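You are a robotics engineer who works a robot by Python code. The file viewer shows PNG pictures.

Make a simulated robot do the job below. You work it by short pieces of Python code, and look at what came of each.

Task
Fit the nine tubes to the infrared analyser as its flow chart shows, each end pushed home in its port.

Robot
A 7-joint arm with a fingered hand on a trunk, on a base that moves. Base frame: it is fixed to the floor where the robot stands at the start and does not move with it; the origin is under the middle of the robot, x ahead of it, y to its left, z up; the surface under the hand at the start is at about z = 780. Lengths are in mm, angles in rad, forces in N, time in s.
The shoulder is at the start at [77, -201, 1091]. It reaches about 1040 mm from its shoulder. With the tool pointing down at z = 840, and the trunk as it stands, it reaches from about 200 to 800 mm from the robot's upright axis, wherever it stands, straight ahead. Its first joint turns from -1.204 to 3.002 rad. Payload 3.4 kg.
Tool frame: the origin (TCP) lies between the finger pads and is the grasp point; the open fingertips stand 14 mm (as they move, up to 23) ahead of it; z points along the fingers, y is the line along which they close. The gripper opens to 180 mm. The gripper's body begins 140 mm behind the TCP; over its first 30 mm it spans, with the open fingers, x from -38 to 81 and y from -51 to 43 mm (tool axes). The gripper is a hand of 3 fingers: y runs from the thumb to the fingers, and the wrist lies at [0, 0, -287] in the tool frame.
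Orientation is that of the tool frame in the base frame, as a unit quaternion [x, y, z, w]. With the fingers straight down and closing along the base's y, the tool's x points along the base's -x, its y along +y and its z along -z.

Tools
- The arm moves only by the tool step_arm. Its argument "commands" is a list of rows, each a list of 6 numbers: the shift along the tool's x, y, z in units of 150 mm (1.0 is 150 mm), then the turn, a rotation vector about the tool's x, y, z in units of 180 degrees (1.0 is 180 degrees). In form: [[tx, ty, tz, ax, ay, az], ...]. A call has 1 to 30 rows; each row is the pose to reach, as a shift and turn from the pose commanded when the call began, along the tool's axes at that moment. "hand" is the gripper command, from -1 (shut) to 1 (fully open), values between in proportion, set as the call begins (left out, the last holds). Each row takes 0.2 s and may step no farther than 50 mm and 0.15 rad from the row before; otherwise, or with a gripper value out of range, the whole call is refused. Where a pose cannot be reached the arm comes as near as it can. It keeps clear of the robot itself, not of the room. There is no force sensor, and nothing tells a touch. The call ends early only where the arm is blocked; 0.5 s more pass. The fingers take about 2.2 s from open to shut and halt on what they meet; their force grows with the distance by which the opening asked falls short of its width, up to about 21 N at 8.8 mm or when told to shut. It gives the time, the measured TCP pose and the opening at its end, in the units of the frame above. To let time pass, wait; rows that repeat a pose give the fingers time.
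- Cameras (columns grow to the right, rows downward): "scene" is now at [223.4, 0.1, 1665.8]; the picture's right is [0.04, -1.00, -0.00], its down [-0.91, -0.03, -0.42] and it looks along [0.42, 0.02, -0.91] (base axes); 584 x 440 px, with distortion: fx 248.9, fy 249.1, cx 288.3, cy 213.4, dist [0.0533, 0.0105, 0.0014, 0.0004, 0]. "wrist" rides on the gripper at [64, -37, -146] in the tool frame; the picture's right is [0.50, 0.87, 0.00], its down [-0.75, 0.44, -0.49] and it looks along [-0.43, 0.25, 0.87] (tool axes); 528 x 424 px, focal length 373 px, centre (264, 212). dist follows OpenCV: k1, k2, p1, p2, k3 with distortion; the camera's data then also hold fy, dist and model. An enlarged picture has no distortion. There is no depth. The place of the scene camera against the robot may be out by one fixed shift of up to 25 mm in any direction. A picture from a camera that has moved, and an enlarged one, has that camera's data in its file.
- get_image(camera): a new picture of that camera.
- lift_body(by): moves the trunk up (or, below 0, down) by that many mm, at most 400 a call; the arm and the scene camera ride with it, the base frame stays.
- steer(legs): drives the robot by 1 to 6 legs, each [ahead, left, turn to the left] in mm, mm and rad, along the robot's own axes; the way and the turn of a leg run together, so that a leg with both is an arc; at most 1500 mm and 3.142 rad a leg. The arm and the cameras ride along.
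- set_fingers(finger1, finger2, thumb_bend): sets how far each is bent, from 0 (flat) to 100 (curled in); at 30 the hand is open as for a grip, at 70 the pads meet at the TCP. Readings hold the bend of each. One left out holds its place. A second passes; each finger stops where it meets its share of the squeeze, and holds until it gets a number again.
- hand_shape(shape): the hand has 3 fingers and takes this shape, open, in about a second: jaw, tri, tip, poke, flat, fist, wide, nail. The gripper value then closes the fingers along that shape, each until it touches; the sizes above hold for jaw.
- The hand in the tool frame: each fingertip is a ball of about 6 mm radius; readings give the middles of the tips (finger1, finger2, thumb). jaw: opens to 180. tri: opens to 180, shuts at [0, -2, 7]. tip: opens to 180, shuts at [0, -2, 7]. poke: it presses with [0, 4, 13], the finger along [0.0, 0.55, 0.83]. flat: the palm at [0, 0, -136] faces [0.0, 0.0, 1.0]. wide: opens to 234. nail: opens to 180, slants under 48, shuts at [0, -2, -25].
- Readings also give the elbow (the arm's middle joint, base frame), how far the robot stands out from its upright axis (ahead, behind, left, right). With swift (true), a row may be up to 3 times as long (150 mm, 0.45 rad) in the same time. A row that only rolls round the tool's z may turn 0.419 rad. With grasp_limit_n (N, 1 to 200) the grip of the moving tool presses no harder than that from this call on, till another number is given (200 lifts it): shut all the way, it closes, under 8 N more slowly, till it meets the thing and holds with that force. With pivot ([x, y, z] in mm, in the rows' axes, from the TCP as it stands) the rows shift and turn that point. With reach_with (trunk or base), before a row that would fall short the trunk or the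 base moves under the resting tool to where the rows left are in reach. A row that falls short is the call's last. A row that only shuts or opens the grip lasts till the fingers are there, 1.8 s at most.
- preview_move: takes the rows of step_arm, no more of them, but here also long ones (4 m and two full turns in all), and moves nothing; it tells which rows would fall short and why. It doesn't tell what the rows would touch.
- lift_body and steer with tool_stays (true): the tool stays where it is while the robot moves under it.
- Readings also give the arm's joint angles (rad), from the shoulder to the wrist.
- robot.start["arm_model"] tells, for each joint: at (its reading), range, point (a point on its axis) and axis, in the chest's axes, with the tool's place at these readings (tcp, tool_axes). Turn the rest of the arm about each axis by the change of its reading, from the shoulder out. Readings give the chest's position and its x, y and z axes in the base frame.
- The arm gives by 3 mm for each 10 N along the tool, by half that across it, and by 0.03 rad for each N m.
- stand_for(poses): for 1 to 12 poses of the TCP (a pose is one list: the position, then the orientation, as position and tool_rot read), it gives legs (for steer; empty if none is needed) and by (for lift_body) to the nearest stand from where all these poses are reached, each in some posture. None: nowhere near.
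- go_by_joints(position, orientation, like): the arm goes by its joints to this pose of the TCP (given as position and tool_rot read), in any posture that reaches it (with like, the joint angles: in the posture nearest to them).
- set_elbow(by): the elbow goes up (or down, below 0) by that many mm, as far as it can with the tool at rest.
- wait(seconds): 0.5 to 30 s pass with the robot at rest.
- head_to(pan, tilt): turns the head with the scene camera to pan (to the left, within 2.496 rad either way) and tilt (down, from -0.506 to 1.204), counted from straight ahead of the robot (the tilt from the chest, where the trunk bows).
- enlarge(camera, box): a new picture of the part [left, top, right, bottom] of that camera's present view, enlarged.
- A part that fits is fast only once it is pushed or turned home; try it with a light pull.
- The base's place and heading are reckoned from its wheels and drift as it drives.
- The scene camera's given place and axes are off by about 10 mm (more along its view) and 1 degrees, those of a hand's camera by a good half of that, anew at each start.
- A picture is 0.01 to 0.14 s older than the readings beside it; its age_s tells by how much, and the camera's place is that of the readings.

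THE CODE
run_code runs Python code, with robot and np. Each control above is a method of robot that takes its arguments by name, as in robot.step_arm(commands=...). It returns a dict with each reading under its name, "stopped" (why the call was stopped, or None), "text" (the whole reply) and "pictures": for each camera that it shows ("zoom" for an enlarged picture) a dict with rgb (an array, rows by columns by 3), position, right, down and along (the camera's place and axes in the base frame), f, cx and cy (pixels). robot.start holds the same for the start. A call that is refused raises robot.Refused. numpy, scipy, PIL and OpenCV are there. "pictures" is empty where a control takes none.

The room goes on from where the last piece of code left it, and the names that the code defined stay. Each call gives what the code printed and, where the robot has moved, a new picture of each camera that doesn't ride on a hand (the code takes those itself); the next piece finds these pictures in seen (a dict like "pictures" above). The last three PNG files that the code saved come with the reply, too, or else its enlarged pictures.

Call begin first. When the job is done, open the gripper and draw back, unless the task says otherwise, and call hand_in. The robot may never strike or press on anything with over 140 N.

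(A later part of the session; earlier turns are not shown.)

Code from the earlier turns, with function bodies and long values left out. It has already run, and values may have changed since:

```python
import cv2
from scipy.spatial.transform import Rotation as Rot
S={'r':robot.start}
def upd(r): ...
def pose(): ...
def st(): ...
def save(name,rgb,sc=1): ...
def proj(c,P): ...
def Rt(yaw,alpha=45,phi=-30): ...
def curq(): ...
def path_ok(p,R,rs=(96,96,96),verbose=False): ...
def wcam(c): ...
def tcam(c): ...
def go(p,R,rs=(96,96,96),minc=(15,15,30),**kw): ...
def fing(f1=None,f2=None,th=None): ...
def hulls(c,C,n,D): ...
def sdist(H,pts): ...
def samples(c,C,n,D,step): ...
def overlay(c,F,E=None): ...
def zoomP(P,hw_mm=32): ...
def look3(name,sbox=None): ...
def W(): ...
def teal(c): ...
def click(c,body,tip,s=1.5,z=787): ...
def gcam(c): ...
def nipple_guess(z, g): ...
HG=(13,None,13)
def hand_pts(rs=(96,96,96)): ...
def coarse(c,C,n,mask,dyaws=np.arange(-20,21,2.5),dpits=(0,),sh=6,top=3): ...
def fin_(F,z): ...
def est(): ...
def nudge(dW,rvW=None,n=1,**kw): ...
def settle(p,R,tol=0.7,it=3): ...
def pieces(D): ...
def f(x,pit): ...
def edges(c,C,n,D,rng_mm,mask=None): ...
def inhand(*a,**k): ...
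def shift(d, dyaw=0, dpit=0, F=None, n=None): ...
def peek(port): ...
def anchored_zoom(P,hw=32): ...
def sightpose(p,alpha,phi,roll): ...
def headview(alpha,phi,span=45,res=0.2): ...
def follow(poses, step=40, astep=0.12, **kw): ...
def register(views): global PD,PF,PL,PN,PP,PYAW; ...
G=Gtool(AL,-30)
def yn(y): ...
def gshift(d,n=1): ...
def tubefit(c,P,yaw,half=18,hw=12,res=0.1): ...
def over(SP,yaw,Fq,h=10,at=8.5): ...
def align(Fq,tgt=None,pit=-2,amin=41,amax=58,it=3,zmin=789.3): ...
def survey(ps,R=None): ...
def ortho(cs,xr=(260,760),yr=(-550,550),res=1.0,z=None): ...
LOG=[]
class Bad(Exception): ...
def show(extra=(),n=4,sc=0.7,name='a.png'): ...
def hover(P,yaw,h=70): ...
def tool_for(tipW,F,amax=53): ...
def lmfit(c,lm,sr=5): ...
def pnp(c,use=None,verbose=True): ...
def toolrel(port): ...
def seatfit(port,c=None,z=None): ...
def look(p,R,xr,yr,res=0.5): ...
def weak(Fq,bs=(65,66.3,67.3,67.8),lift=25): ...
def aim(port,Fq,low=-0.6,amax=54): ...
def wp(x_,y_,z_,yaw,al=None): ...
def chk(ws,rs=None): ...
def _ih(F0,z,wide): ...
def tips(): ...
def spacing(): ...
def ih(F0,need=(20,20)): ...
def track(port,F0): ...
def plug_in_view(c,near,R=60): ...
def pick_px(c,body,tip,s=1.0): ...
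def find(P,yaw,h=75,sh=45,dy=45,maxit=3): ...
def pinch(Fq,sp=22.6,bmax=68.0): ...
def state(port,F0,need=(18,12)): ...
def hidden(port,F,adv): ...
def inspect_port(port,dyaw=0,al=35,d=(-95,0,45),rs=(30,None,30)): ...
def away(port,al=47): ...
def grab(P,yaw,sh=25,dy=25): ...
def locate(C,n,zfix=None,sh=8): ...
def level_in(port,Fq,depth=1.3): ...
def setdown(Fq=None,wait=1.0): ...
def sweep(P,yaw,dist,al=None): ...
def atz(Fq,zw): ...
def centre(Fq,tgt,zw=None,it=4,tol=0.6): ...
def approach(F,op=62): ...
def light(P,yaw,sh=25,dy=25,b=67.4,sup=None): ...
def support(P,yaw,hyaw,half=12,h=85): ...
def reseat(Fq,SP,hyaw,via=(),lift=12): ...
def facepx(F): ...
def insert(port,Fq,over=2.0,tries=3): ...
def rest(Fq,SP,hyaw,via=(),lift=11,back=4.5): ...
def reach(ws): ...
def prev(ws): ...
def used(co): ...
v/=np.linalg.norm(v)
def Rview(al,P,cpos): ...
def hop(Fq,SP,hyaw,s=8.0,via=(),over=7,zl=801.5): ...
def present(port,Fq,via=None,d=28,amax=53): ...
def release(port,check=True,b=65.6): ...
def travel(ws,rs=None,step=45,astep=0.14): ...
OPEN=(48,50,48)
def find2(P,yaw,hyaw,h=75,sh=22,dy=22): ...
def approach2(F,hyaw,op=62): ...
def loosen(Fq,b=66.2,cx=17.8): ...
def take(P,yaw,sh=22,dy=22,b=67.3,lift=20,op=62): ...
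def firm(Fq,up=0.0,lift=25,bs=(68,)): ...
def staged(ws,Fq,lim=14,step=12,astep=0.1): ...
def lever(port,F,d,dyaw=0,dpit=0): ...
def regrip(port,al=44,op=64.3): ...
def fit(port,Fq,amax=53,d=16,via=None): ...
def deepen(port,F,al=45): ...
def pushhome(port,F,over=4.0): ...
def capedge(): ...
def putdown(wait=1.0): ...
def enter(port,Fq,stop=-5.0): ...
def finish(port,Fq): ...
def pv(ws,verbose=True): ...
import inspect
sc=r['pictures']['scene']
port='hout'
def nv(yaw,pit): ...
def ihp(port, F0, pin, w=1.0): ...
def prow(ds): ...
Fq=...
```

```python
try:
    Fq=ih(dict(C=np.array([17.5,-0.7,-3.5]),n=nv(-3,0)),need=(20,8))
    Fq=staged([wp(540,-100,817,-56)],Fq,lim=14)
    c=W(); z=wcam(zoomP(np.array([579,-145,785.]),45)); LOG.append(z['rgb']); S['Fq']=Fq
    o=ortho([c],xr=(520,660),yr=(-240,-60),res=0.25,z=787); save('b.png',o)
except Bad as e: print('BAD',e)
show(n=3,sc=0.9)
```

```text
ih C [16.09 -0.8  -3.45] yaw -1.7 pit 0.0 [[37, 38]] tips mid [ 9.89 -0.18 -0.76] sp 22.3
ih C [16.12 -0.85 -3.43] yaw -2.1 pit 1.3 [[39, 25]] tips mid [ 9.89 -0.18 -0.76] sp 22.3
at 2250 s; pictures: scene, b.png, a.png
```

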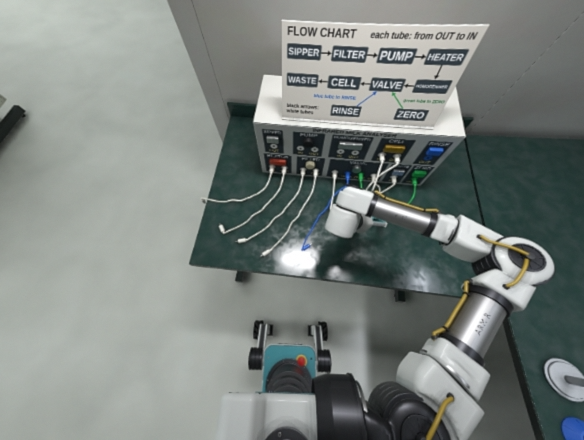

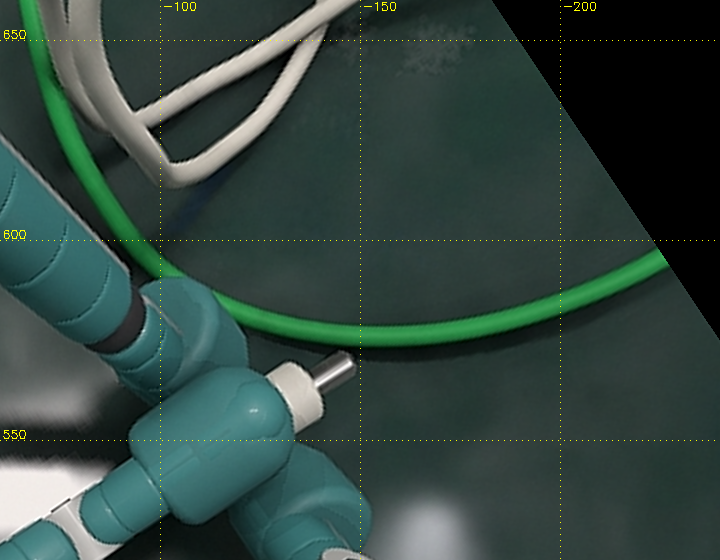

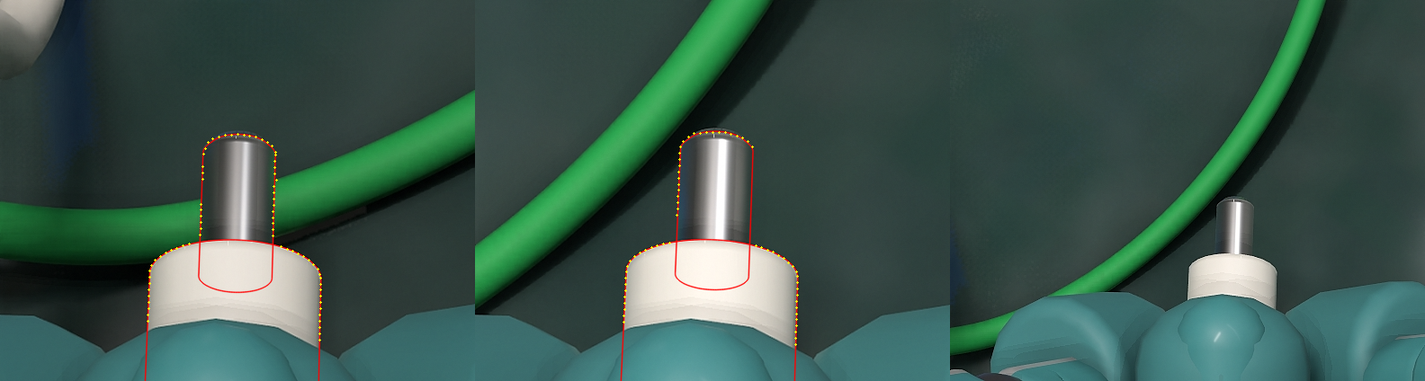

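```python
try:
    Fq=hop(Fq,(576.3,-146),-51,s=8.0,over=1,zl=811); S['Fq']=Fq
    Fq=loosen(Fq,cx=18.0); S['Fq']=Fq
except Bad as e: print('BAD',e)
show(n=5,extra=[W()['rgb']],sc=0.8)
```

```text
chk [ 87.4   21.96 170.72  -0.     0.33]
every row is in reach
ih C [16.07 -0.87 -3.52] yaw -2.2 pit 0.2 [[38, 32]] tips mid [ 9.89 -0.18 -0.76] sp 22.3
ih C [16.46 -1.14 -3.51] yaw -7.8 pit 4.5 [[41, 37]] tips mid [10.83 -0.6   0.32] sp 27.3
ih C [16.96 -0.76  1.14] yaw -7.3 pit 5.0 [[50, 37]] tips mid [10.83 -0.6   0.32] sp 27.3
  tcp z 791.165057582741 plug at rest height [17.92 -0.72 -1.31]
at 2256 s; pictures: scene, a.png
```

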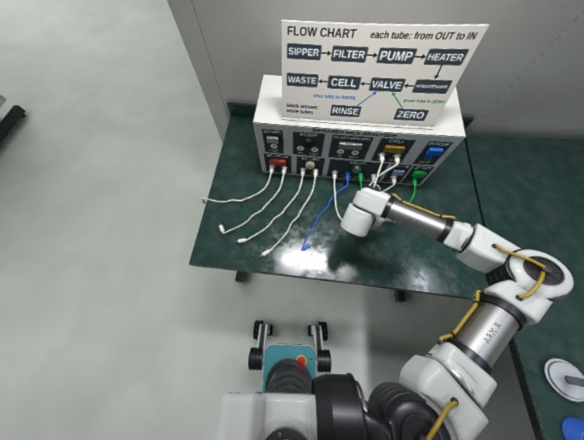

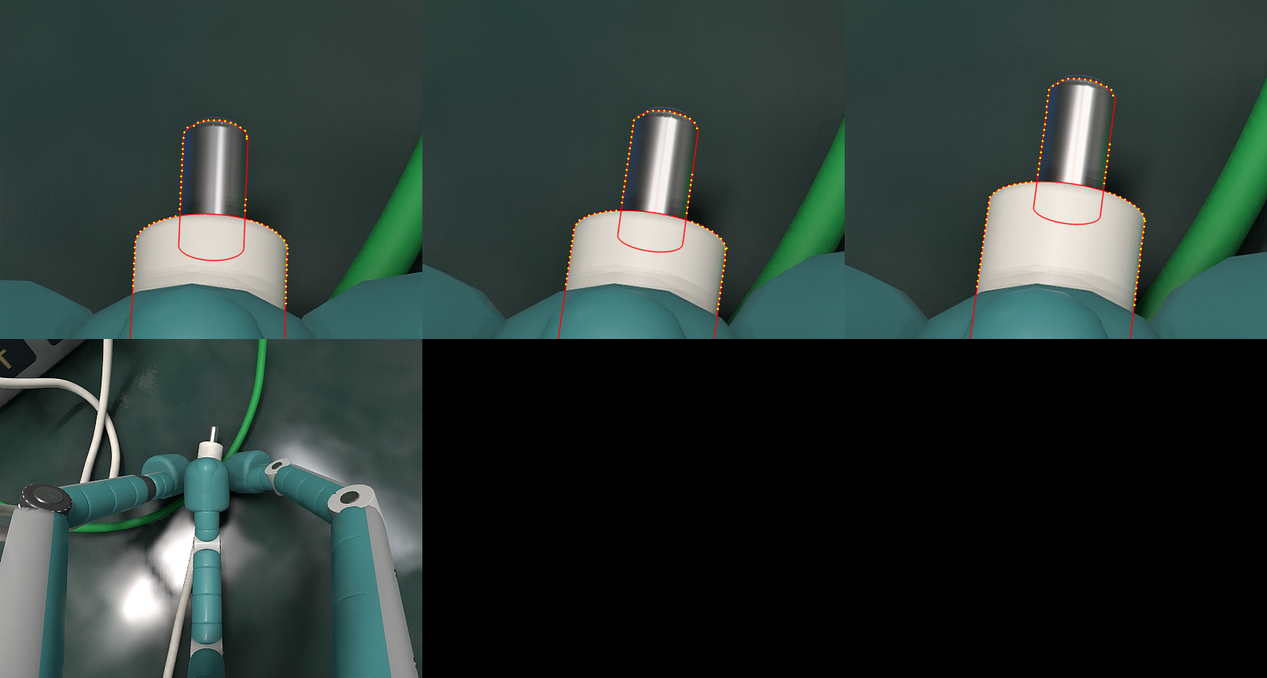

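```python
def aim2(port,Fq,z0=0.2,th=None,maxit=4):
    # bring the tip onto the slanted entry line of the port
    def tgt(x,F): return np.array([x,x*np.tan(np.radians(F['ang'][0])),z0+x*np.tan(np.radians(F['ang'][1]))])
    dp=0 if th is None else np.clip(th-Fq['ang'][1],-4,4)
    shift(tgt(-5.5,dict(ang=[0,Fq['ang'][1]+dp]))-Fq['rel'],-Fq['ang'][0],dp,Fq); Fq=state(port,Fq); S['Fq']=Fq
    for i in range(maxit):
        e=tgt(-3.0,Fq)-Fq['rel']
        if np.abs(e[1:]).max()<0.6 and abs(e[0])<1.5: break
        shift(e*[0.85,0.8,0.8]); Fq=state(port,Fq); S['Fq']=Fq
    return Fq
try:
    Fq=firm(Fq,up=0.7,lift=14,bs=(67,68)); S['Fq']=Fq
    ws=[wp(525,-100,822,-50,45),wp(505,-55,865,-38,41),wp(540,-20,915,-18,37),wp(605,-5,945,-3,36)]
    r=pv(chk(ws))
    if 'every row' not in r['text']: raise Bad('reach')
    Fq=staged(ws,Fq,lim=16,step=25,astep=0.14); print(tips().ravel())
    Fq=present(port,Fq,d=14,amax=47-(17-Fq['pit'])); S['Fq']=Fq
except Bad as e: print('BAD',e)
show(n=6)
```

```text
ih C [16.06 -0.17  1.47] yaw -5.0 pit 4.1 [[47, 36]] tips mid [10.16  0.34 -1.8 ] sp 21.9
ih C [16.05 -0.1   1.6 ] yaw -4.6 pit 5.6 [[48, 29]] tips mid [10.16  0.34 -1.8 ] sp 21.9
  depth [-0.3  0.   2.8] behind centre 6.2 [[10.1, -10.6, -2.1], [10.2, 11.3, -1.6]]
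chk [ 85.75  23.27 169.82  -0.     0.16]
every row is in reach
ih C [15.89 -0.05  1.9 ] yaw -5.2 pit 7.1 [[48, 31]] tips mid [ 9.86  0.75 -1.47] sp 21.1
ih C [ 7.13 -0.89 14.69] yaw -13.6 pit 15.6 [[35, 36]] tips mid [ 8.94  1.15 -1.51] sp 14.7
ih C [16.02 -6.56  8.77] yaw -1.6 pit 44.8 [[7, 23]] tips mid [ 9.12 -0.52 -1.41] sp 20.0
BAD poor fit
at 2263 s; pictures: scene, a.png
```

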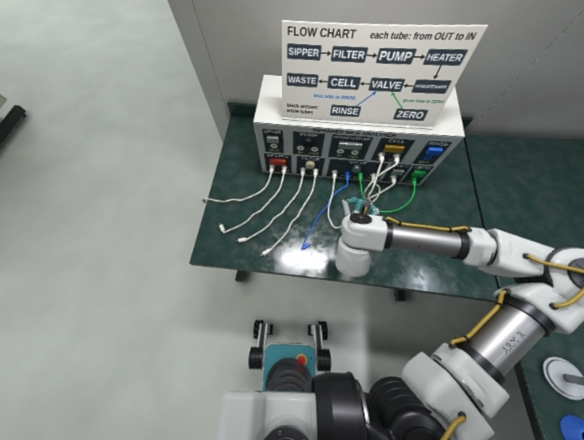

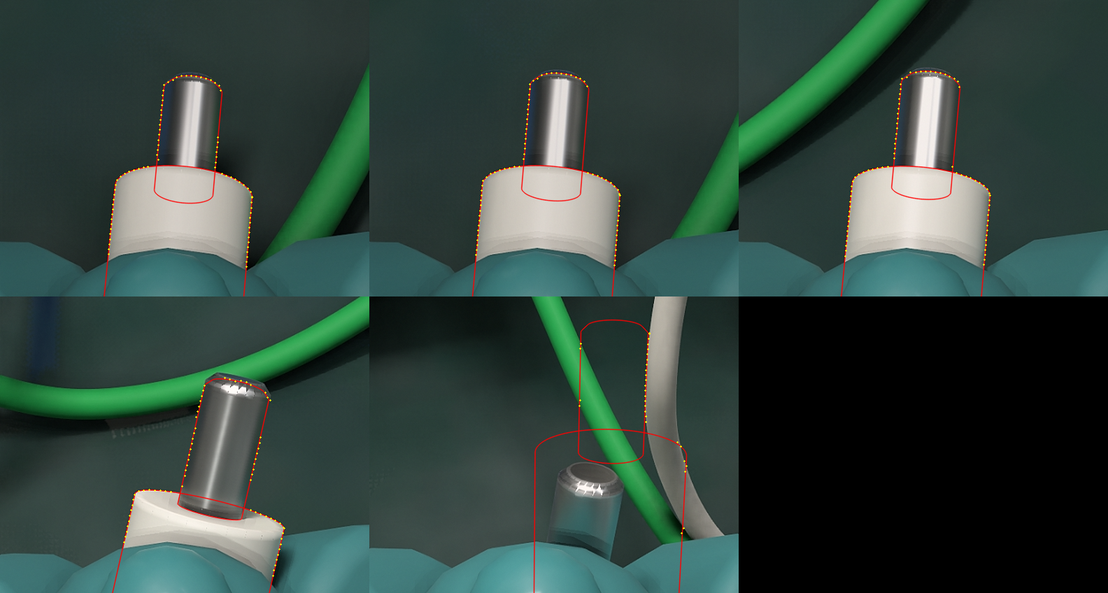

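```python
ims=[]
follow([wp(505,-55,860,-38,41),wp(490,-75,812,-55,45)],step=20,astep=0.1); ims.append(W()['rgb'])
follow([wp(485,-80,796,-60,47)],step=8); ims.append(W()['rgb'])
fing(64,None,64); upd(robot.wait(seconds=1)); ims.append(W()['rgb'])
show(n=0,extra=ims,sc=1)
```

```text
at 2268 s; pictures: scene, a.png
```

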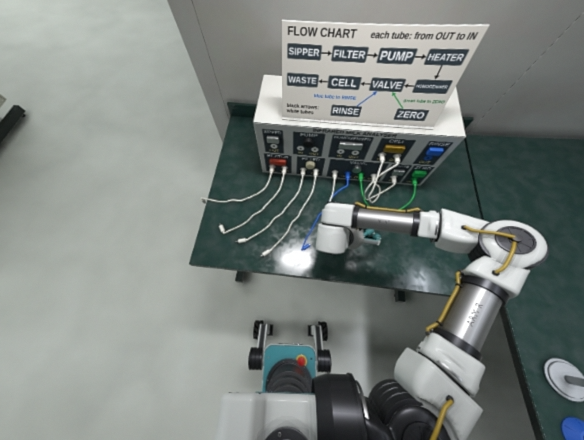

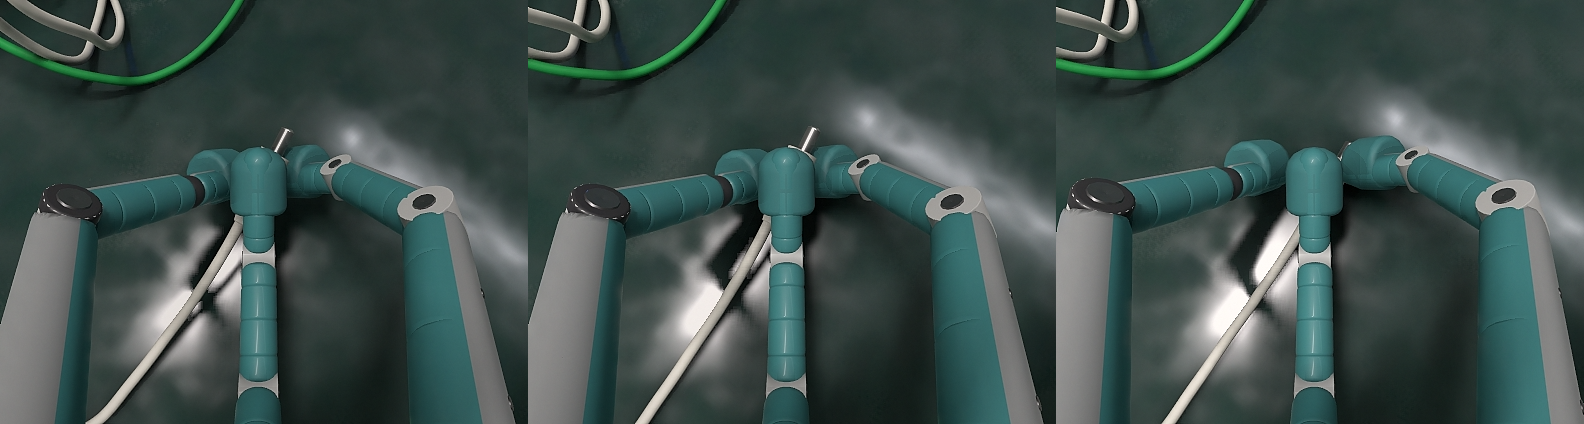

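```python
fing(61,None,61); nudge([0,0,45],n=4); upd(robot.wait(seconds=1))
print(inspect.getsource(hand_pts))
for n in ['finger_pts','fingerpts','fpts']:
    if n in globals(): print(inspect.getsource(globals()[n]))
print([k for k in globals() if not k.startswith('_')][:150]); print(HG)
```

```text
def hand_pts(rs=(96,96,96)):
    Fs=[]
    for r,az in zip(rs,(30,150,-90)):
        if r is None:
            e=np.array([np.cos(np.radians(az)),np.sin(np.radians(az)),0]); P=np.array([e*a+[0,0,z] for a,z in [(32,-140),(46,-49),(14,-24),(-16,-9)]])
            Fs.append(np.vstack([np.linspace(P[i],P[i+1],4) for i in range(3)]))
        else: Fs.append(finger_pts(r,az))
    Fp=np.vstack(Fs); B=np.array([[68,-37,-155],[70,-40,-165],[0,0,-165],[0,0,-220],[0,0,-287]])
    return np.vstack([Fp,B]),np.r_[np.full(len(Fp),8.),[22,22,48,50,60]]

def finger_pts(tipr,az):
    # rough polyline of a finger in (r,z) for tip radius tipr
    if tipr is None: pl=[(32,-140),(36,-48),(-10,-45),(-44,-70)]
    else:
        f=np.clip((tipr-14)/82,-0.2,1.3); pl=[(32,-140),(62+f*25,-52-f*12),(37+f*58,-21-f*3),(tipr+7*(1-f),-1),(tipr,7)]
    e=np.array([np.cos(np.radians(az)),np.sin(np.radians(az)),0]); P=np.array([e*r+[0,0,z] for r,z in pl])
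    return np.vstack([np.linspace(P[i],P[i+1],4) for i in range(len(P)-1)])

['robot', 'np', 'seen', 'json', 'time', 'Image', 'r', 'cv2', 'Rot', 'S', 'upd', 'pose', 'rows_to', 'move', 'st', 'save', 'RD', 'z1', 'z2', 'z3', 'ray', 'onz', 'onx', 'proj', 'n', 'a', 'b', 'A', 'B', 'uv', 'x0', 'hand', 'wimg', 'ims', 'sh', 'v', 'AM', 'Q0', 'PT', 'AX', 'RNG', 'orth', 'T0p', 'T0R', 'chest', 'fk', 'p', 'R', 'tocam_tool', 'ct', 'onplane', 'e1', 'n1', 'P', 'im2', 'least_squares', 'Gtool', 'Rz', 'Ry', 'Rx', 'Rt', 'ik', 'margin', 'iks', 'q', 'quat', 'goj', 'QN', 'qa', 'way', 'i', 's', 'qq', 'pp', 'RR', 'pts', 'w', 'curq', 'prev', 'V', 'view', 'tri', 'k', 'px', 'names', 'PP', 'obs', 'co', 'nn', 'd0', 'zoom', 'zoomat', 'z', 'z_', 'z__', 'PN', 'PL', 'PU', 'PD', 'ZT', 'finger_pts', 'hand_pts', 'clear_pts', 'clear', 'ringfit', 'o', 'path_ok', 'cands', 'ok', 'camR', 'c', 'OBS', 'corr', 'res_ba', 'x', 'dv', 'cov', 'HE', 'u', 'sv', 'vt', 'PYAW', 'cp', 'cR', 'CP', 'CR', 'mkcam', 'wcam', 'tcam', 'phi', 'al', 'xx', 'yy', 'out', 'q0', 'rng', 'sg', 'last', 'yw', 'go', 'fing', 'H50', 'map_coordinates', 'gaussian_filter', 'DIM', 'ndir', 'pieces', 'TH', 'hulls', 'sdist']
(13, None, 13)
at 2271 s; pictures: scene
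```

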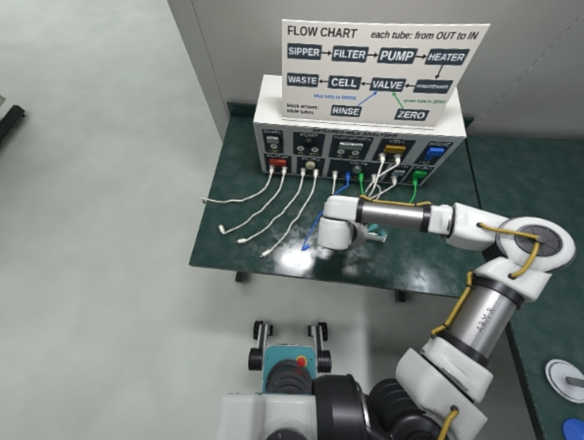

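```python
fing(48,None,48); go((450,-30,960),Rt(-10,45),(48,None,48))
sc=robot.get_image(camera='scene')['pictures']['scene']; cam0=np.array(sc['position']); print(cam0)
Pv=np.array([420,110,1180.]); v=(Pv-cam0)/np.linalg.norm(Pv-cam0)
yG=G[:,1]; xperp=np.cross(yG,[0,0,1.])
opts=[]
for hd in(20,50,80):
    zt_=yn(hd)-v*(yn(hd)@v); zt_/=np.linalg.norm(zt_)
    for sg in(1,-1):
        yw_=sg*v; R=np.c_[np.cross(yw_,zt_),yw_,zt_]@np.c_[xperp,yG,[0,0,1.]].T
        print(hd,sg,np.array(path_ok(Pv,R,(60,None,60))),np.degrees(Rot.from_matrix(pose()[1].T@R).magnitude()).round()); opts.append(R)
```

```text
Traceback (most recent call last):
  File "code265", line 1, in <module>
    fing(48,None,48); go((450,-30,960),Rt(-10,45),(48,None,48))
                      ~~^^^^^^^^^^^^^^^^^^^^^^^^^^^^^^^^^^^^^^^
  File "code19", line 6, in go
    raise RuntimeError('path not ok %s'%np.array(ok))
RuntimeError: path not ok [171.11  82.07 225.14   9.73   0.02]
at 2272 s; pictures: scene
```

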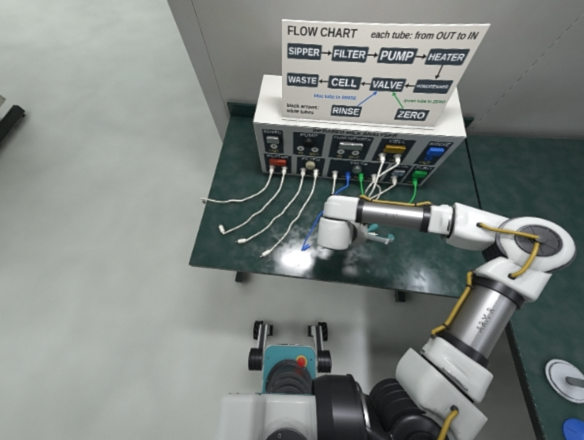

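```python
go((520,-60,950),Rt(0,45),(48,None,48))
sc=robot.get_image(camera='scene')['pictures']['scene']; cam0=np.array(sc['position']); print(cam0)
yG=G[:,1]; xperp=np.cross(yG,[0,0,1.]); opts=[]
for Pv in(np.array([480,110,1130.]),np.array([430,200,1200.])):
  v=(Pv-cam0)/np.linalg.norm(Pv-cam0)
  for hd in(50,80):
    zt_=yn(hd)-v*(yn(hd)@v); zt_/=np.linalg.norm(zt_)
    for sg in(1,-1):
        yw_=sg*v; R=np.c_[np.cross(yw_,zt_),yw_,zt_]@np.c_[xperp,yG,[0,0,1.]].T
        print(len(opts),hd,sg,np.array(path_ok(Pv,R,(60,None,60))),np.degrees(Rot.from_matrix(pose()[1].T@R).magnitude()).round()); opts.append((Pv,R))
```

```text
[ 145.   194.8 1689.8]
0 50 1 [ 146.84  172.09 -121.08  208.74    0.02] 149.0
1 50 -1 [148.3  185.11 204.98  21.41   0.02] 85.0
2 80 1 [ 145.68  170.74 -108.91   89.6     0.02] 165.0
3 80 -1 [146.26 187.77 202.54   0.     0.25] 83.0
4 50 1 [ 150.93  176.38 -119.86  219.11    0.02] 145.0
5 50 -1 [153.55 190.38 213.85   0.     0.1 ] 93.0
6 80 1 [ 149.05  173.96 -120.74  143.85    0.02] 163.0
7 80 -1 [151.47 192.77 160.79   0.     0.23] 91.0
at 2275 s; pictures: scene
```

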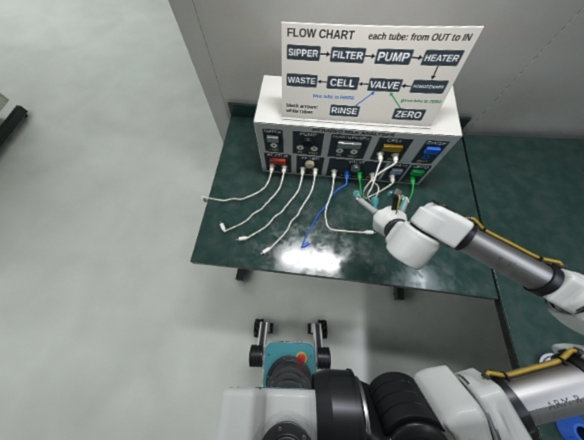

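```python
S['qback']=curq(); Pv,Rv=opts[7]; travel([(Pv,Rv)],(60,None,60))
def sideview():
    sc=robot.get_image(camera='scene')['pictures']['scene']; p,R=pose(); u=proj(sc,p+R@G@np.array([-15,0,15.]))
    z=robot.enlarge(camera='scene',box=[int(u[0]-48),int(u[1]-36),int(u[0]+48),int(u[1]+36)])['pictures']['zoom']
    gx=np.arange(-80,50,0.25); gz=np.arange(70,-30,-0.25); X_,Z_=np.meshgrid(gx,gz); Wp=p+np.c_[X_.ravel(),0*X_.ravel(),Z_.ravel()]@(R@G).T
    uv=proj(z,Wp).reshape(X_.shape+(2,)).astype(np.float32)-0.5; im=cv2.remap(z['rgb'],uv[...,0],uv[...,1],cv2.INTER_CUBIC)
    t=np.array(S['r']['fingertips'])@G
    for a in t: cv2.circle(im,(int((a[0]+80)*4),int((70-a[2])*4)),24,(255,0,0),1)
    for x_ in range(-80,50,20): im[::6,(x_+80)*4]=(255,255,0)
    for z_ in range(-20,70,20): im[(70-z_)*4,::6]=(255,255,0)
    print(S['r']['bend'],t.round(1).tolist()); return im
ims=[]
for b_ in((48,81,48),(48,78,48),(48,77,48),(48,76,48),(48,81,48),(67,81,67)):
    fing(*b_); ims.append(sideview())
save('a.png',np.vstack([np.hstack(ims[:3]),np.hstack(ims[3:])]))
```

```text
chk [167.98 241.22 192.16  -0.     0.3 ]
every row is in reach
[48.0, 81.0, 48.0] [[24.9, -48.0, 14.2], [5.3, -0.7, 27.8], [24.7, 47.3, 12.9]]
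[48.0, 78.0, 48.0] [[24.9, -48.0, 14.2], [5.3, 0.2, 17.3], [24.7, 47.3, 12.9]]
[48.0, 77.0, 48.0] [[24.9, -48.0, 14.2], [5.0, -0.2, 14.8], [24.7, 47.3, 12.9]]
[48.0, 76.0, 48.0] [[24.9, -48.0, 14.2], [5.3, 0.2, 10.4], [24.7, 47.3, 12.9]]
[48.0, 81.0, 48.0] [[24.9, -48.0, 14.2], [5.2, 0.4, 26.5], [24.7, 47.3, 12.9]]
[67.0, 81.0, 67.0] [[9.7, -11.5, -0.7], [5.2, 0.4, 26.5], [10.0, 10.3, -0.2]]
at 2284 s; pictures: scene, a.png
```

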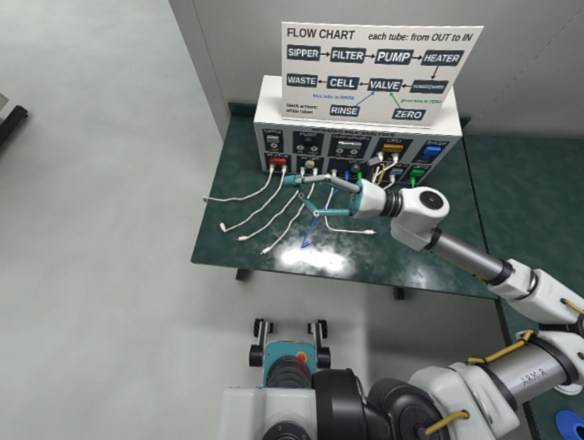

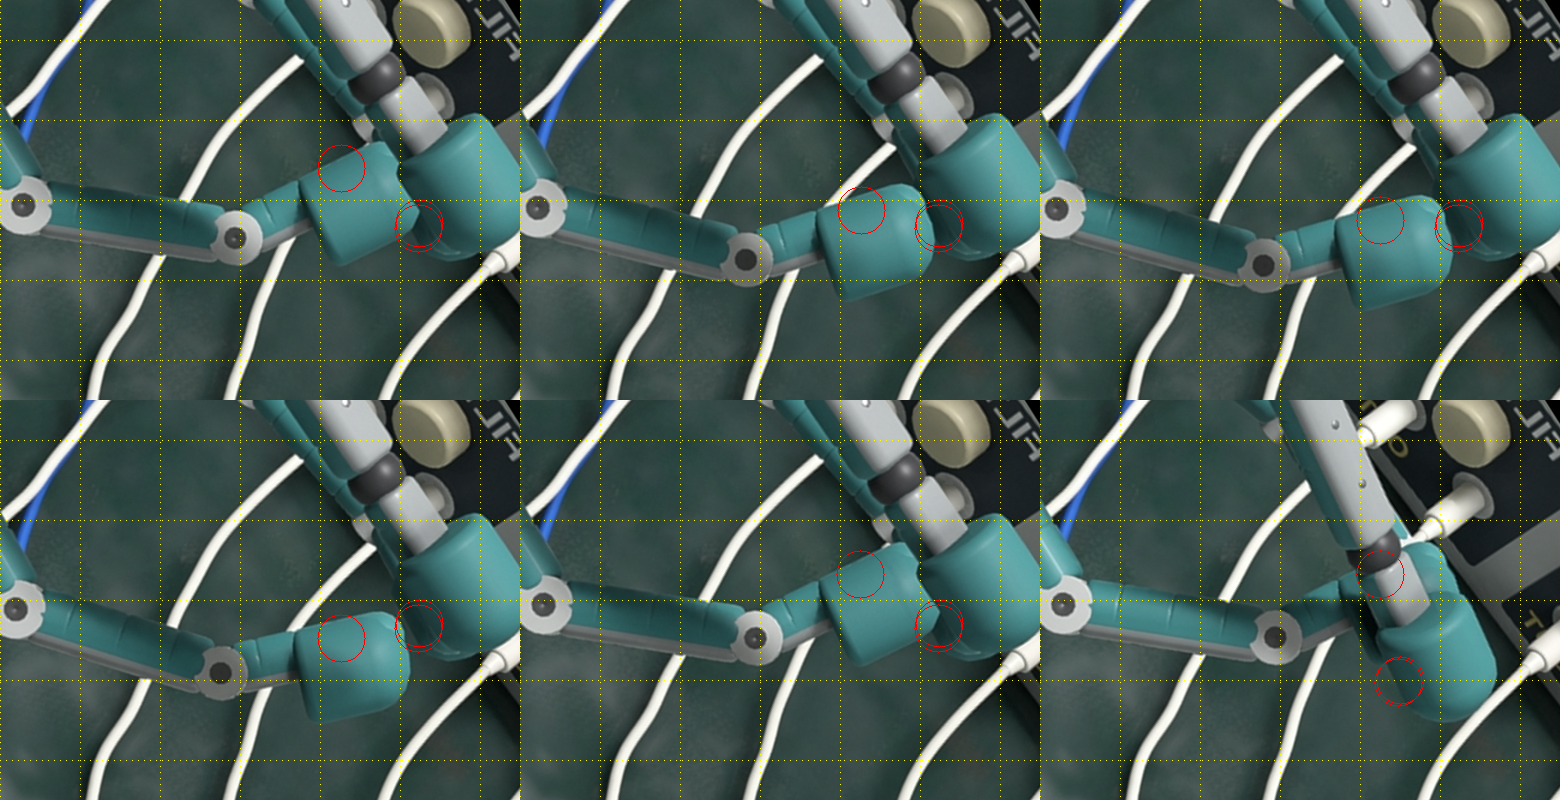

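```python
fing(48,None,48); fing(None,50,None)
travel([wp(520,-60,950,0,45)],OPEN)
vs=survey([(470,-60,930)]); save('a.png',ortho(vs,xr=(330,700),yr=(-300,200),res=0.5)); st()
```

```text
chk [150.67 123.34 269.81  -0.     0.2 ]
every row is in reach
t 2290.5 pos [471.3, -60.8, 929.3] q [0.932, -0.251, 0.252, -0.065] w 81.3 J [2.185, 1.29, -1.824, 2.25, -1.791, 1.349, -0.056] elbow [142.5, -360.3, 1176.8]
at 2291 s; pictures: scene, a.png
```

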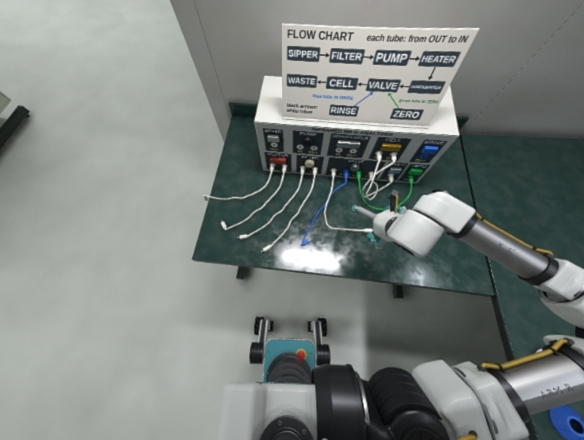

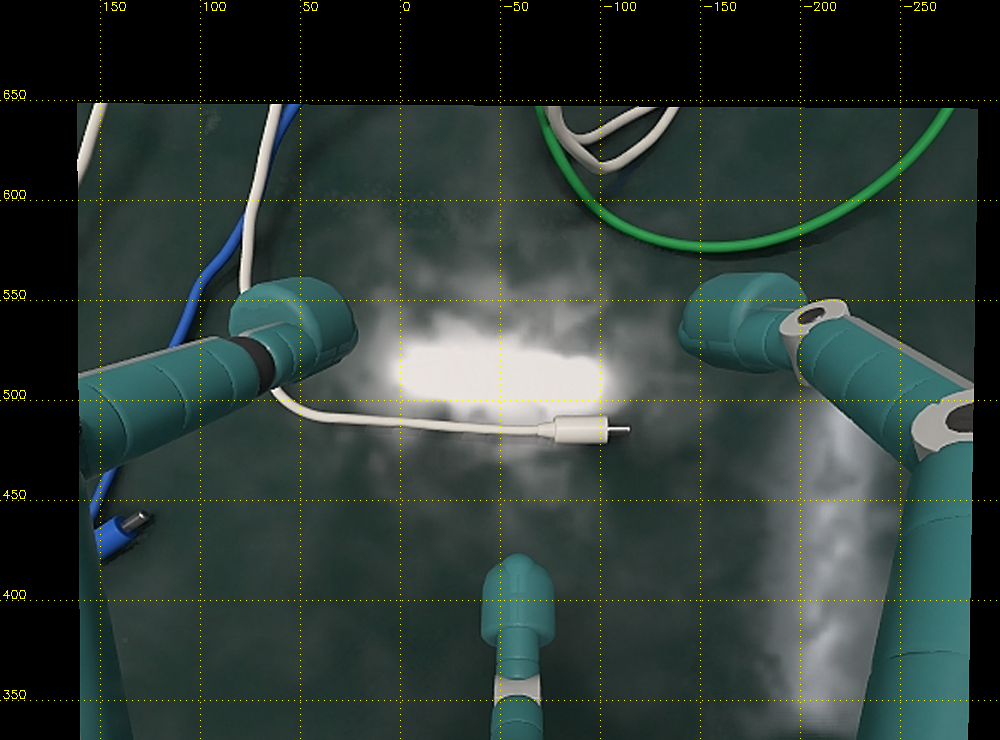

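```python
LOG.clear()
try:
    travel([hover((485,-90),-89,80)],OPEN)
    Fq=take((485,-90),-89,b=67,lift=24); S['Fq']=Fq
    Fq=staged([wp(535,-105,815,-62)],Fq,lim=14)
    Fq=hop(Fq,(576.3,-146),-51,s=8.0,over=1,zl=811); S['Fq']=Fq
    Fq=loosen(Fq,cx=18.6); S['Fq']=Fq
except Bad as e: print('BAD',e)
show(n=5,extra=[W()['rgb']],sc=0.8)
```

```text
chk [149.32  39.78 168.95  -0.     0.21]
every row is in reach
plug [484.9 -90.  785.3] yaw -89.3 pit 0.0 [[125, 32]]
ih C [16.04  1.   -7.63] yaw -0.5 pit 0.8 [[31, 41]] tips mid [13.81 -0.34  2.76] sp 42.7
ih C [16.99  0.06 -4.3 ] yaw -0.4 pit 0.3 [[40, 42]] tips mid [13.81 -0.34  2.76] sp 42.7
  centred [17.    0.06 -4.34]
  tcp [484.92 -72.93 789.74]
ih C [15.47 -0.63 -4.23] yaw -1.4 pit 0.1 [[35, 42]] tips mid [ 9.28 -0.38 -0.78] sp 22.7
ih C [15.79 -0.07 -4.62] yaw -3.5 pit 3.3 [[34, 44]] tips mid [ 8.92  0.4  -1.19] sp 22.1
ih C [15.68 -0.11 -4.35] yaw -4.1 pit 3.7 [[35, 24]] tips mid [ 9.37  0.82 -0.97] sp 23.0
chk [ 88.12  21.96 170.72  -0.     0.32]
every row is in reach
ih C [15.62 -0.06 -4.61] yaw -4.3 pit 2.0 [[35, 32]] tips mid [ 9.37  0.82 -0.97] sp 23.0
ih C [15.39 -0.18 -3.03] yaw -7.4 pit 3.2 [[35, 38]] tips mid [10.7   0.35 -0.34] sp 26.4
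ih C [17.15 -1.12 -0.75] yaw -7.6 pit 3.6 [[47, 36]] tips mid [10.7   0.35 -0.34] sp 26.4
ih C [17.64 -0.9   1.68] yaw -7.6 pit 3.6 [[53, 34]] tips mid [10.7   0.35 -0.34] sp 26.4
  tcp z 790.3625383274581 plug at rest height [18.52 -0.87 -0.51]
at 2312 s; pictures: scene, a.png
```

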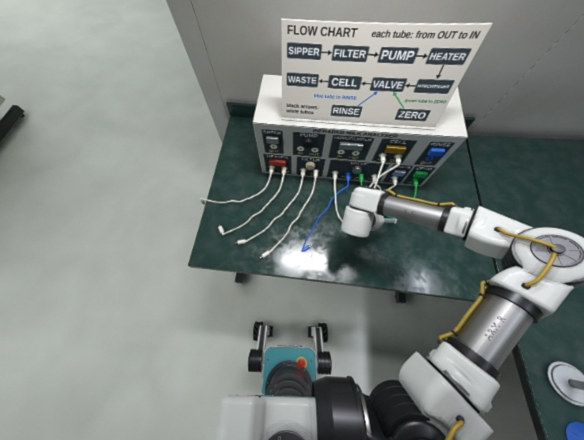

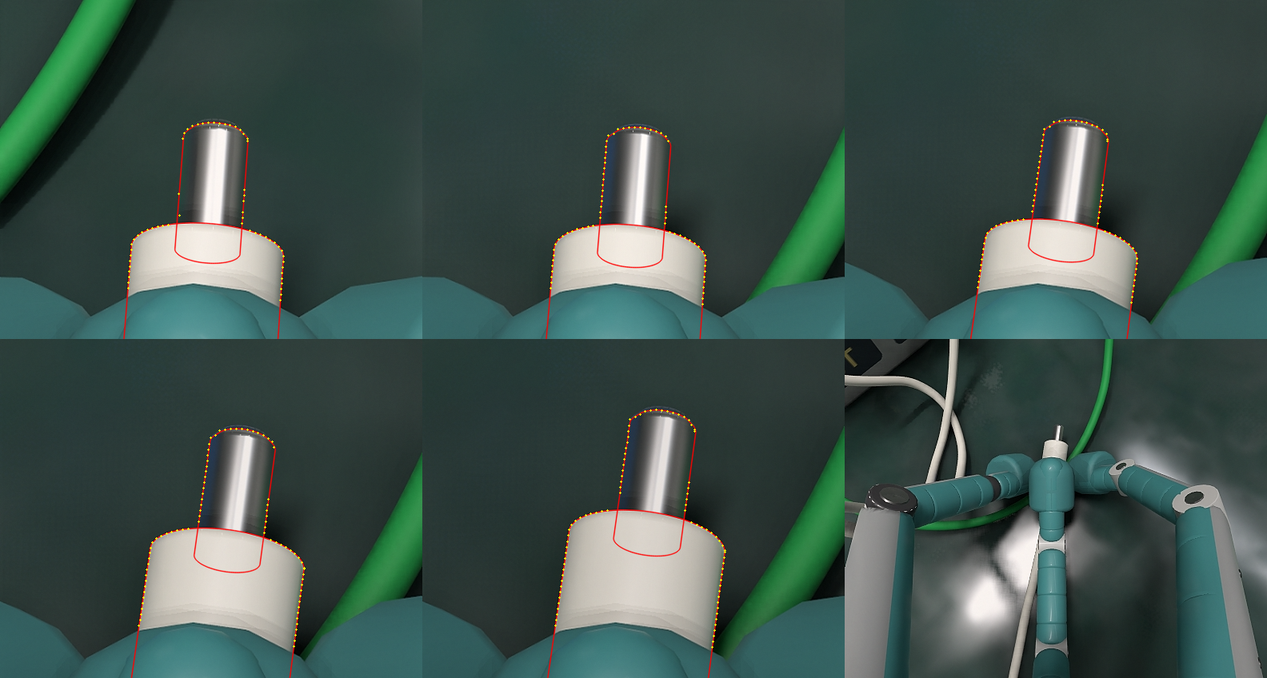

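```python
try:
    fing(67,None,67); Fq=ih(Fq,need=(15,8))
    fing(68,None,68); Fq=ih(Fq,need=(15,8)); print(S['r']['bend'])
    nudge([0,0,10],n=2); Fq=ih(Fq,need=(15,8))
    fing(None,80,None); Fq=ih(Fq,need=(15,8)); print(S['r']['bend'],(np.array(S['r']['fingertips'])@G).round(1).tolist()); S['Fq']=Fq
    upd(robot.wait(seconds=3)); Fq=ih(Fq,need=(15,8)); print(S['r']['bend']); S['Fq']=Fq
except Bad as e: print('BAD',e)
show(n=5,extra=[W()['rgb']],sc=0.8)
```

```text
ih C [17.21 -1.03  2.49] yaw -7.8 pit 3.0 [[52, 35]] tips mid [10.09 -0.08 -0.64] sp 22.7
ih C [15.38 -0.65  2.63] yaw -5.5 pit 3.9 [[47, 36]] tips mid [ 9.83 -0.12 -1.16] sp 22.2
[67.0, 81.0, 68.0]
ih C [14.16 -0.02  3.49] yaw -7.4 pit 4.9 [[44, 40]] tips mid [ 9.84  1.3  -0.81] sp 19.4
ih C [13.25 -0.74  3.7 ] yaw -11.2 pit 5.7 [[44, 44]] tips mid [ 8.67  0.51 -2.1 ] sp 20.0
[69.0, 80.0, 68.0] [[7.3, -9.4, -2.2], [5.8, 0.1, 23.5], [10.0, 10.4, -2.0]]
ih C [13.28 -0.98  3.75] yaw -9.8 pit 6.4 [[46, 40]] tips mid [ 8.67  0.51 -2.1 ] sp 20.0
[68.0, 80.0, 68.0]
at 2320 s; pictures: scene, a.png
```

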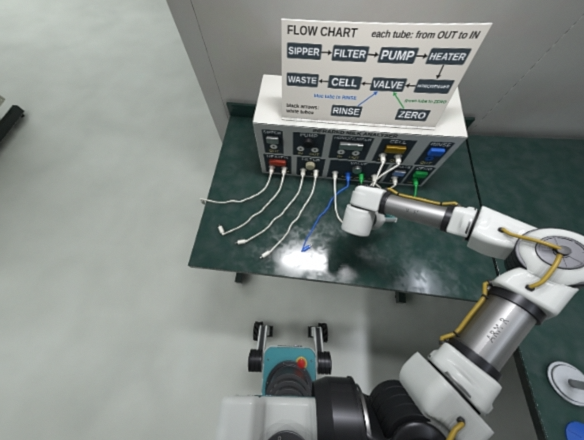

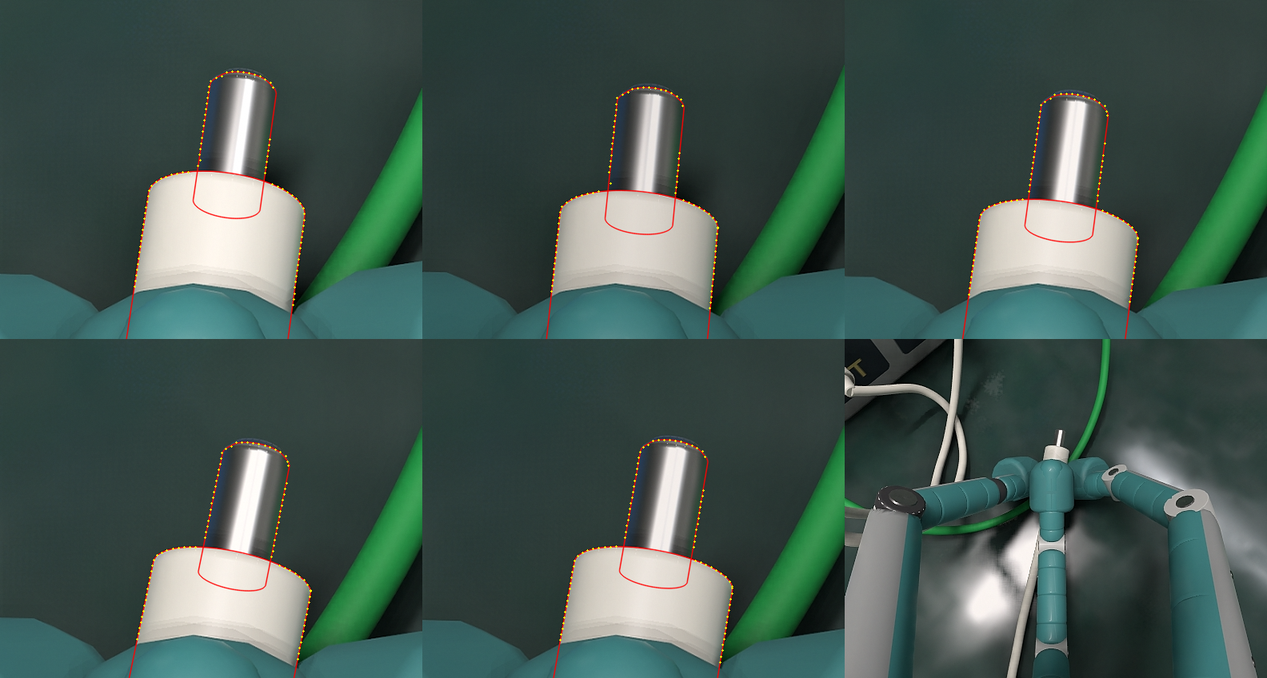

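```python
try:
    for b_ in(79,78,77):
        F_=Fq; fing(None,b_,None); Fq=ih(Fq,need=(15,8)); print(S['r']['bend'],(np.array(S['r']['fingertips'])@G).round(1).tolist()); S['Fq']=Fq
        if abs(Fq['pit']-F_['pit'])>3 or abs(Fq['C'][2]-F_['C'][2])>1.2: break
except Bad as e: print('BAD',e)
show(n=5,extra=[W()['rgb']],sc=0.8)
```

```text
ih C [16.75  4.01  8.16] yaw 5.0 pit 20.1 [[70, 36]] tips mid [ 9.87  1.67 -1.47] sp 20.4
[68.0, 79.0, 68.0] [[8.8, -8.5, -1.1], [6.2, 0.3, 22.4], [10.9, 11.8, -1.9]]
at 2322 s; pictures: scene, a.png
```

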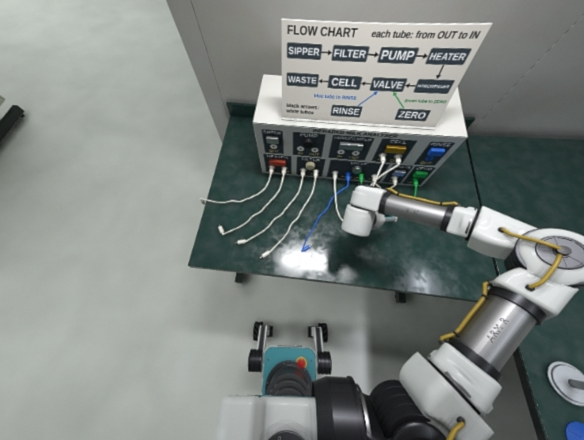

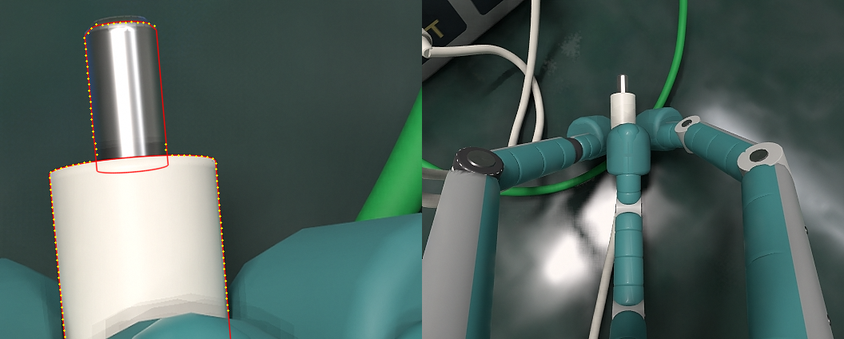

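```python
def f3(): print('   ',S['r']['bend'],(np.array(S['r']['fingertips'])@G).round(1).tolist())
try:
    upd(robot.wait(seconds=2)); Fq=ih(Fq,need=(15,8)); f3()
    follow([wp(525,-100,825,-50,54)],step=15); Fq=ih(Fq,need=(15,8)); f3()
    follow([wp(510,-80,830,-45,68)],step=15,astep=0.1); Fq=ih(Fq,need=(15,8)); f3()
    upd(robot.wait(seconds=4)); Fq=ih(Fq,need=(15,8)); f3(); S['Fq']=Fq
except Bad as e: print('BAD',e)
show(n=5,extra=[W()['rgb']],sc=0.8)
```

```text
ih C [18.87 -0.73  6.57] yaw -6.6 pit 9.2 [[78, 34]] tips mid [ 9.43  0.97 -2.01] sp 21.9
    [68.0, 79.0, 68.0] [[7.9, -9.9, -2.2], [6.2, 0.3, 22.4], [10.9, 11.8, -1.9]]
ih C [17.88 -2.46  9.7 ] yaw -20.5 pit 25.6 [[78, 42]] tips mid [ 9.43  0.97 -2.01] sp 21.9
    [68.0, 79.0, 68.0] [[7.9, -9.9, -2.2], [6.2, 0.3, 22.4], [10.9, 11.8, -1.9]]
ih C [16.45 -3.37 11.26] yaw -30.2 pit 37.1 [[74, 50]] tips mid [ 9.43  0.97 -2.01] sp 21.9
    [68.0, 79.0, 68.0] [[7.9, -9.9, -2.2], [6.2, 0.3, 22.4], [10.9, 11.8, -1.9]]
ih C [16.44 -3.37 11.26] yaw -30.3 pit 37.1 [[75, 51]] tips mid [ 9.43  0.97 -2.01] sp 21.9
    [68.0, 79.0, 68.0] [[7.9, -9.9, -2.2], [6.2, 0.3, 22.4], [10.9, 11.8, -1.9]]
at 2331 s; pictures: scene, a.png
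```

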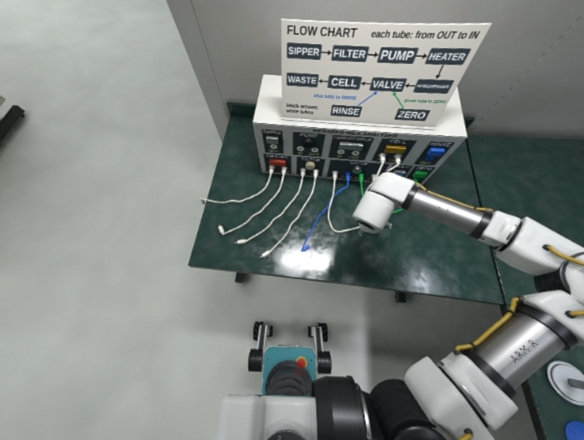

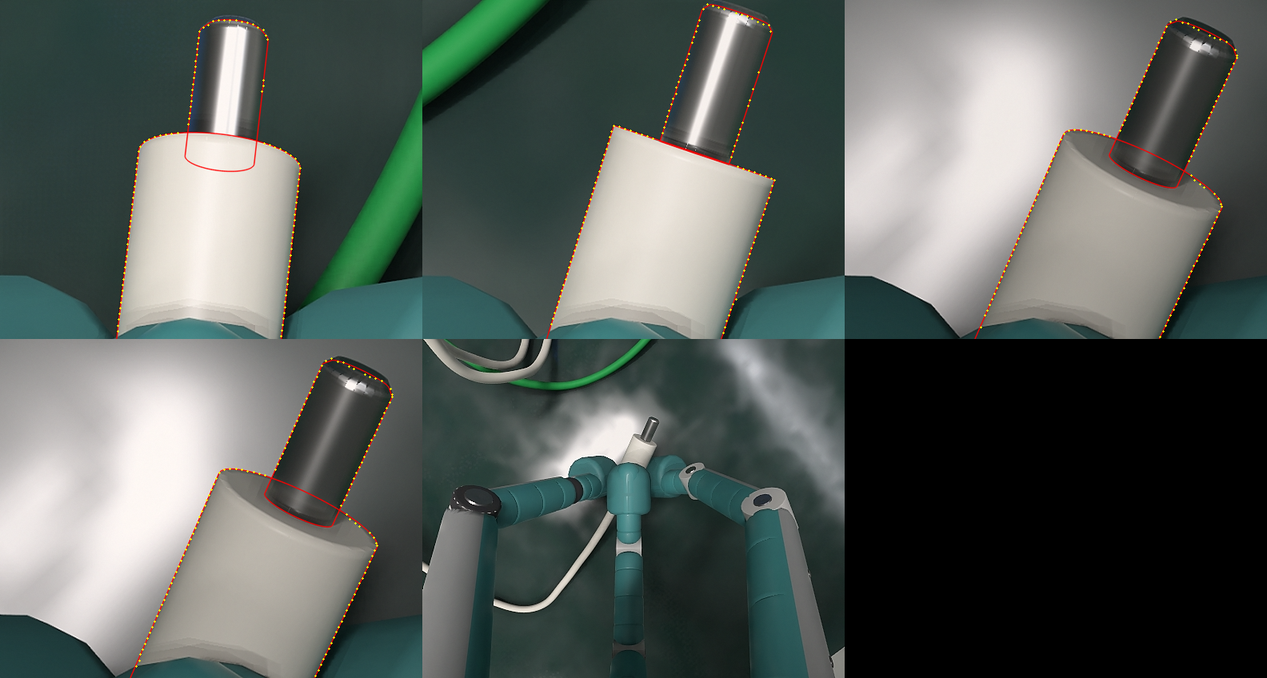

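```python
follow([wp(505,-85,812,-62,50),wp(500,-88,795,-68,47)],step=10,astep=0.1); fing(None,81,None); fing(63,None,63); upd(robot.wait(seconds=1)); fing(61,None,61); nudge([0,0,45],n=4); fing(52,None,52); nudge([0,0,30],n=2); fing(48,50,48)
def axz(F,x=9.7): return F['C'][2]-F['n'][2]/F['n'][0]*(F['C'][0]-x)
def loosen2(Fq,zt=-1.4,cx=18.0,first=True):
    if first: nudge(Fq['tp']+[0,0,795.6]-est()[0])
    fing(66,None,66); Fq=ih(dict(C=Fq['C']+[0,0,0.5],n=Fq['n']),need=(15,8))
    for i in range(5):
        pe=est()[0]; C=Fq['C']; d=np.array([np.clip(C[0]-cx,-2,2),np.clip((C[1]-Fq['n'][1]*7-0.1)*0.6,-1.5,1.5),np.clip(axz(Fq)-zt,790.3-pe[2],3)])
        if np.abs(d/[1.1,1.0,0.45]).max()<1: break
        gshift(d*[0.8,1,0.85]); Fq=ih(dict(C=Fq['C']-d*0.8,n=Fq['n']),need=(15,8))
    print('  tcp z %.1f axis z %.1f'%(est()[0][2],axz(Fq))); return Fq
def seatgrip(Fq,zt=-1.4,win=(-3.9,-1.3),tries=3,first=True):
    for k in range(tries):
        Fq=loosen2(Fq,zt,first=first and k==0)
        fing(67,None,67); fing(68,None,68); Fq=ih(dict(C=Fq['C']-[0.8,0,0.6],n=Fq['n']),need=(15,8)); a=axz(Fq); S['Fq']=Fq
        print('  closed: axis z %.1f'%a,S['r']['bend'])
        if win[0]<a<win[1] and Fq['C'][0]>15.3: return Fq
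        zt+=np.clip(0.45*(np.mean(win)-a),-1,1)
    raise Bad('depth')
try: F=find((505,-105),-85,sh=35,dy=35)
except Bad as e: print('BAD',e)
show(n=1,extra=[W()['rgb']],sc=0.8)
```

```text
plug [ 501.07 -112.69  784.93] yaw -84.7 pit -0.4 [[124, 36]]
at 2342 s; pictures: scene, a.png
```

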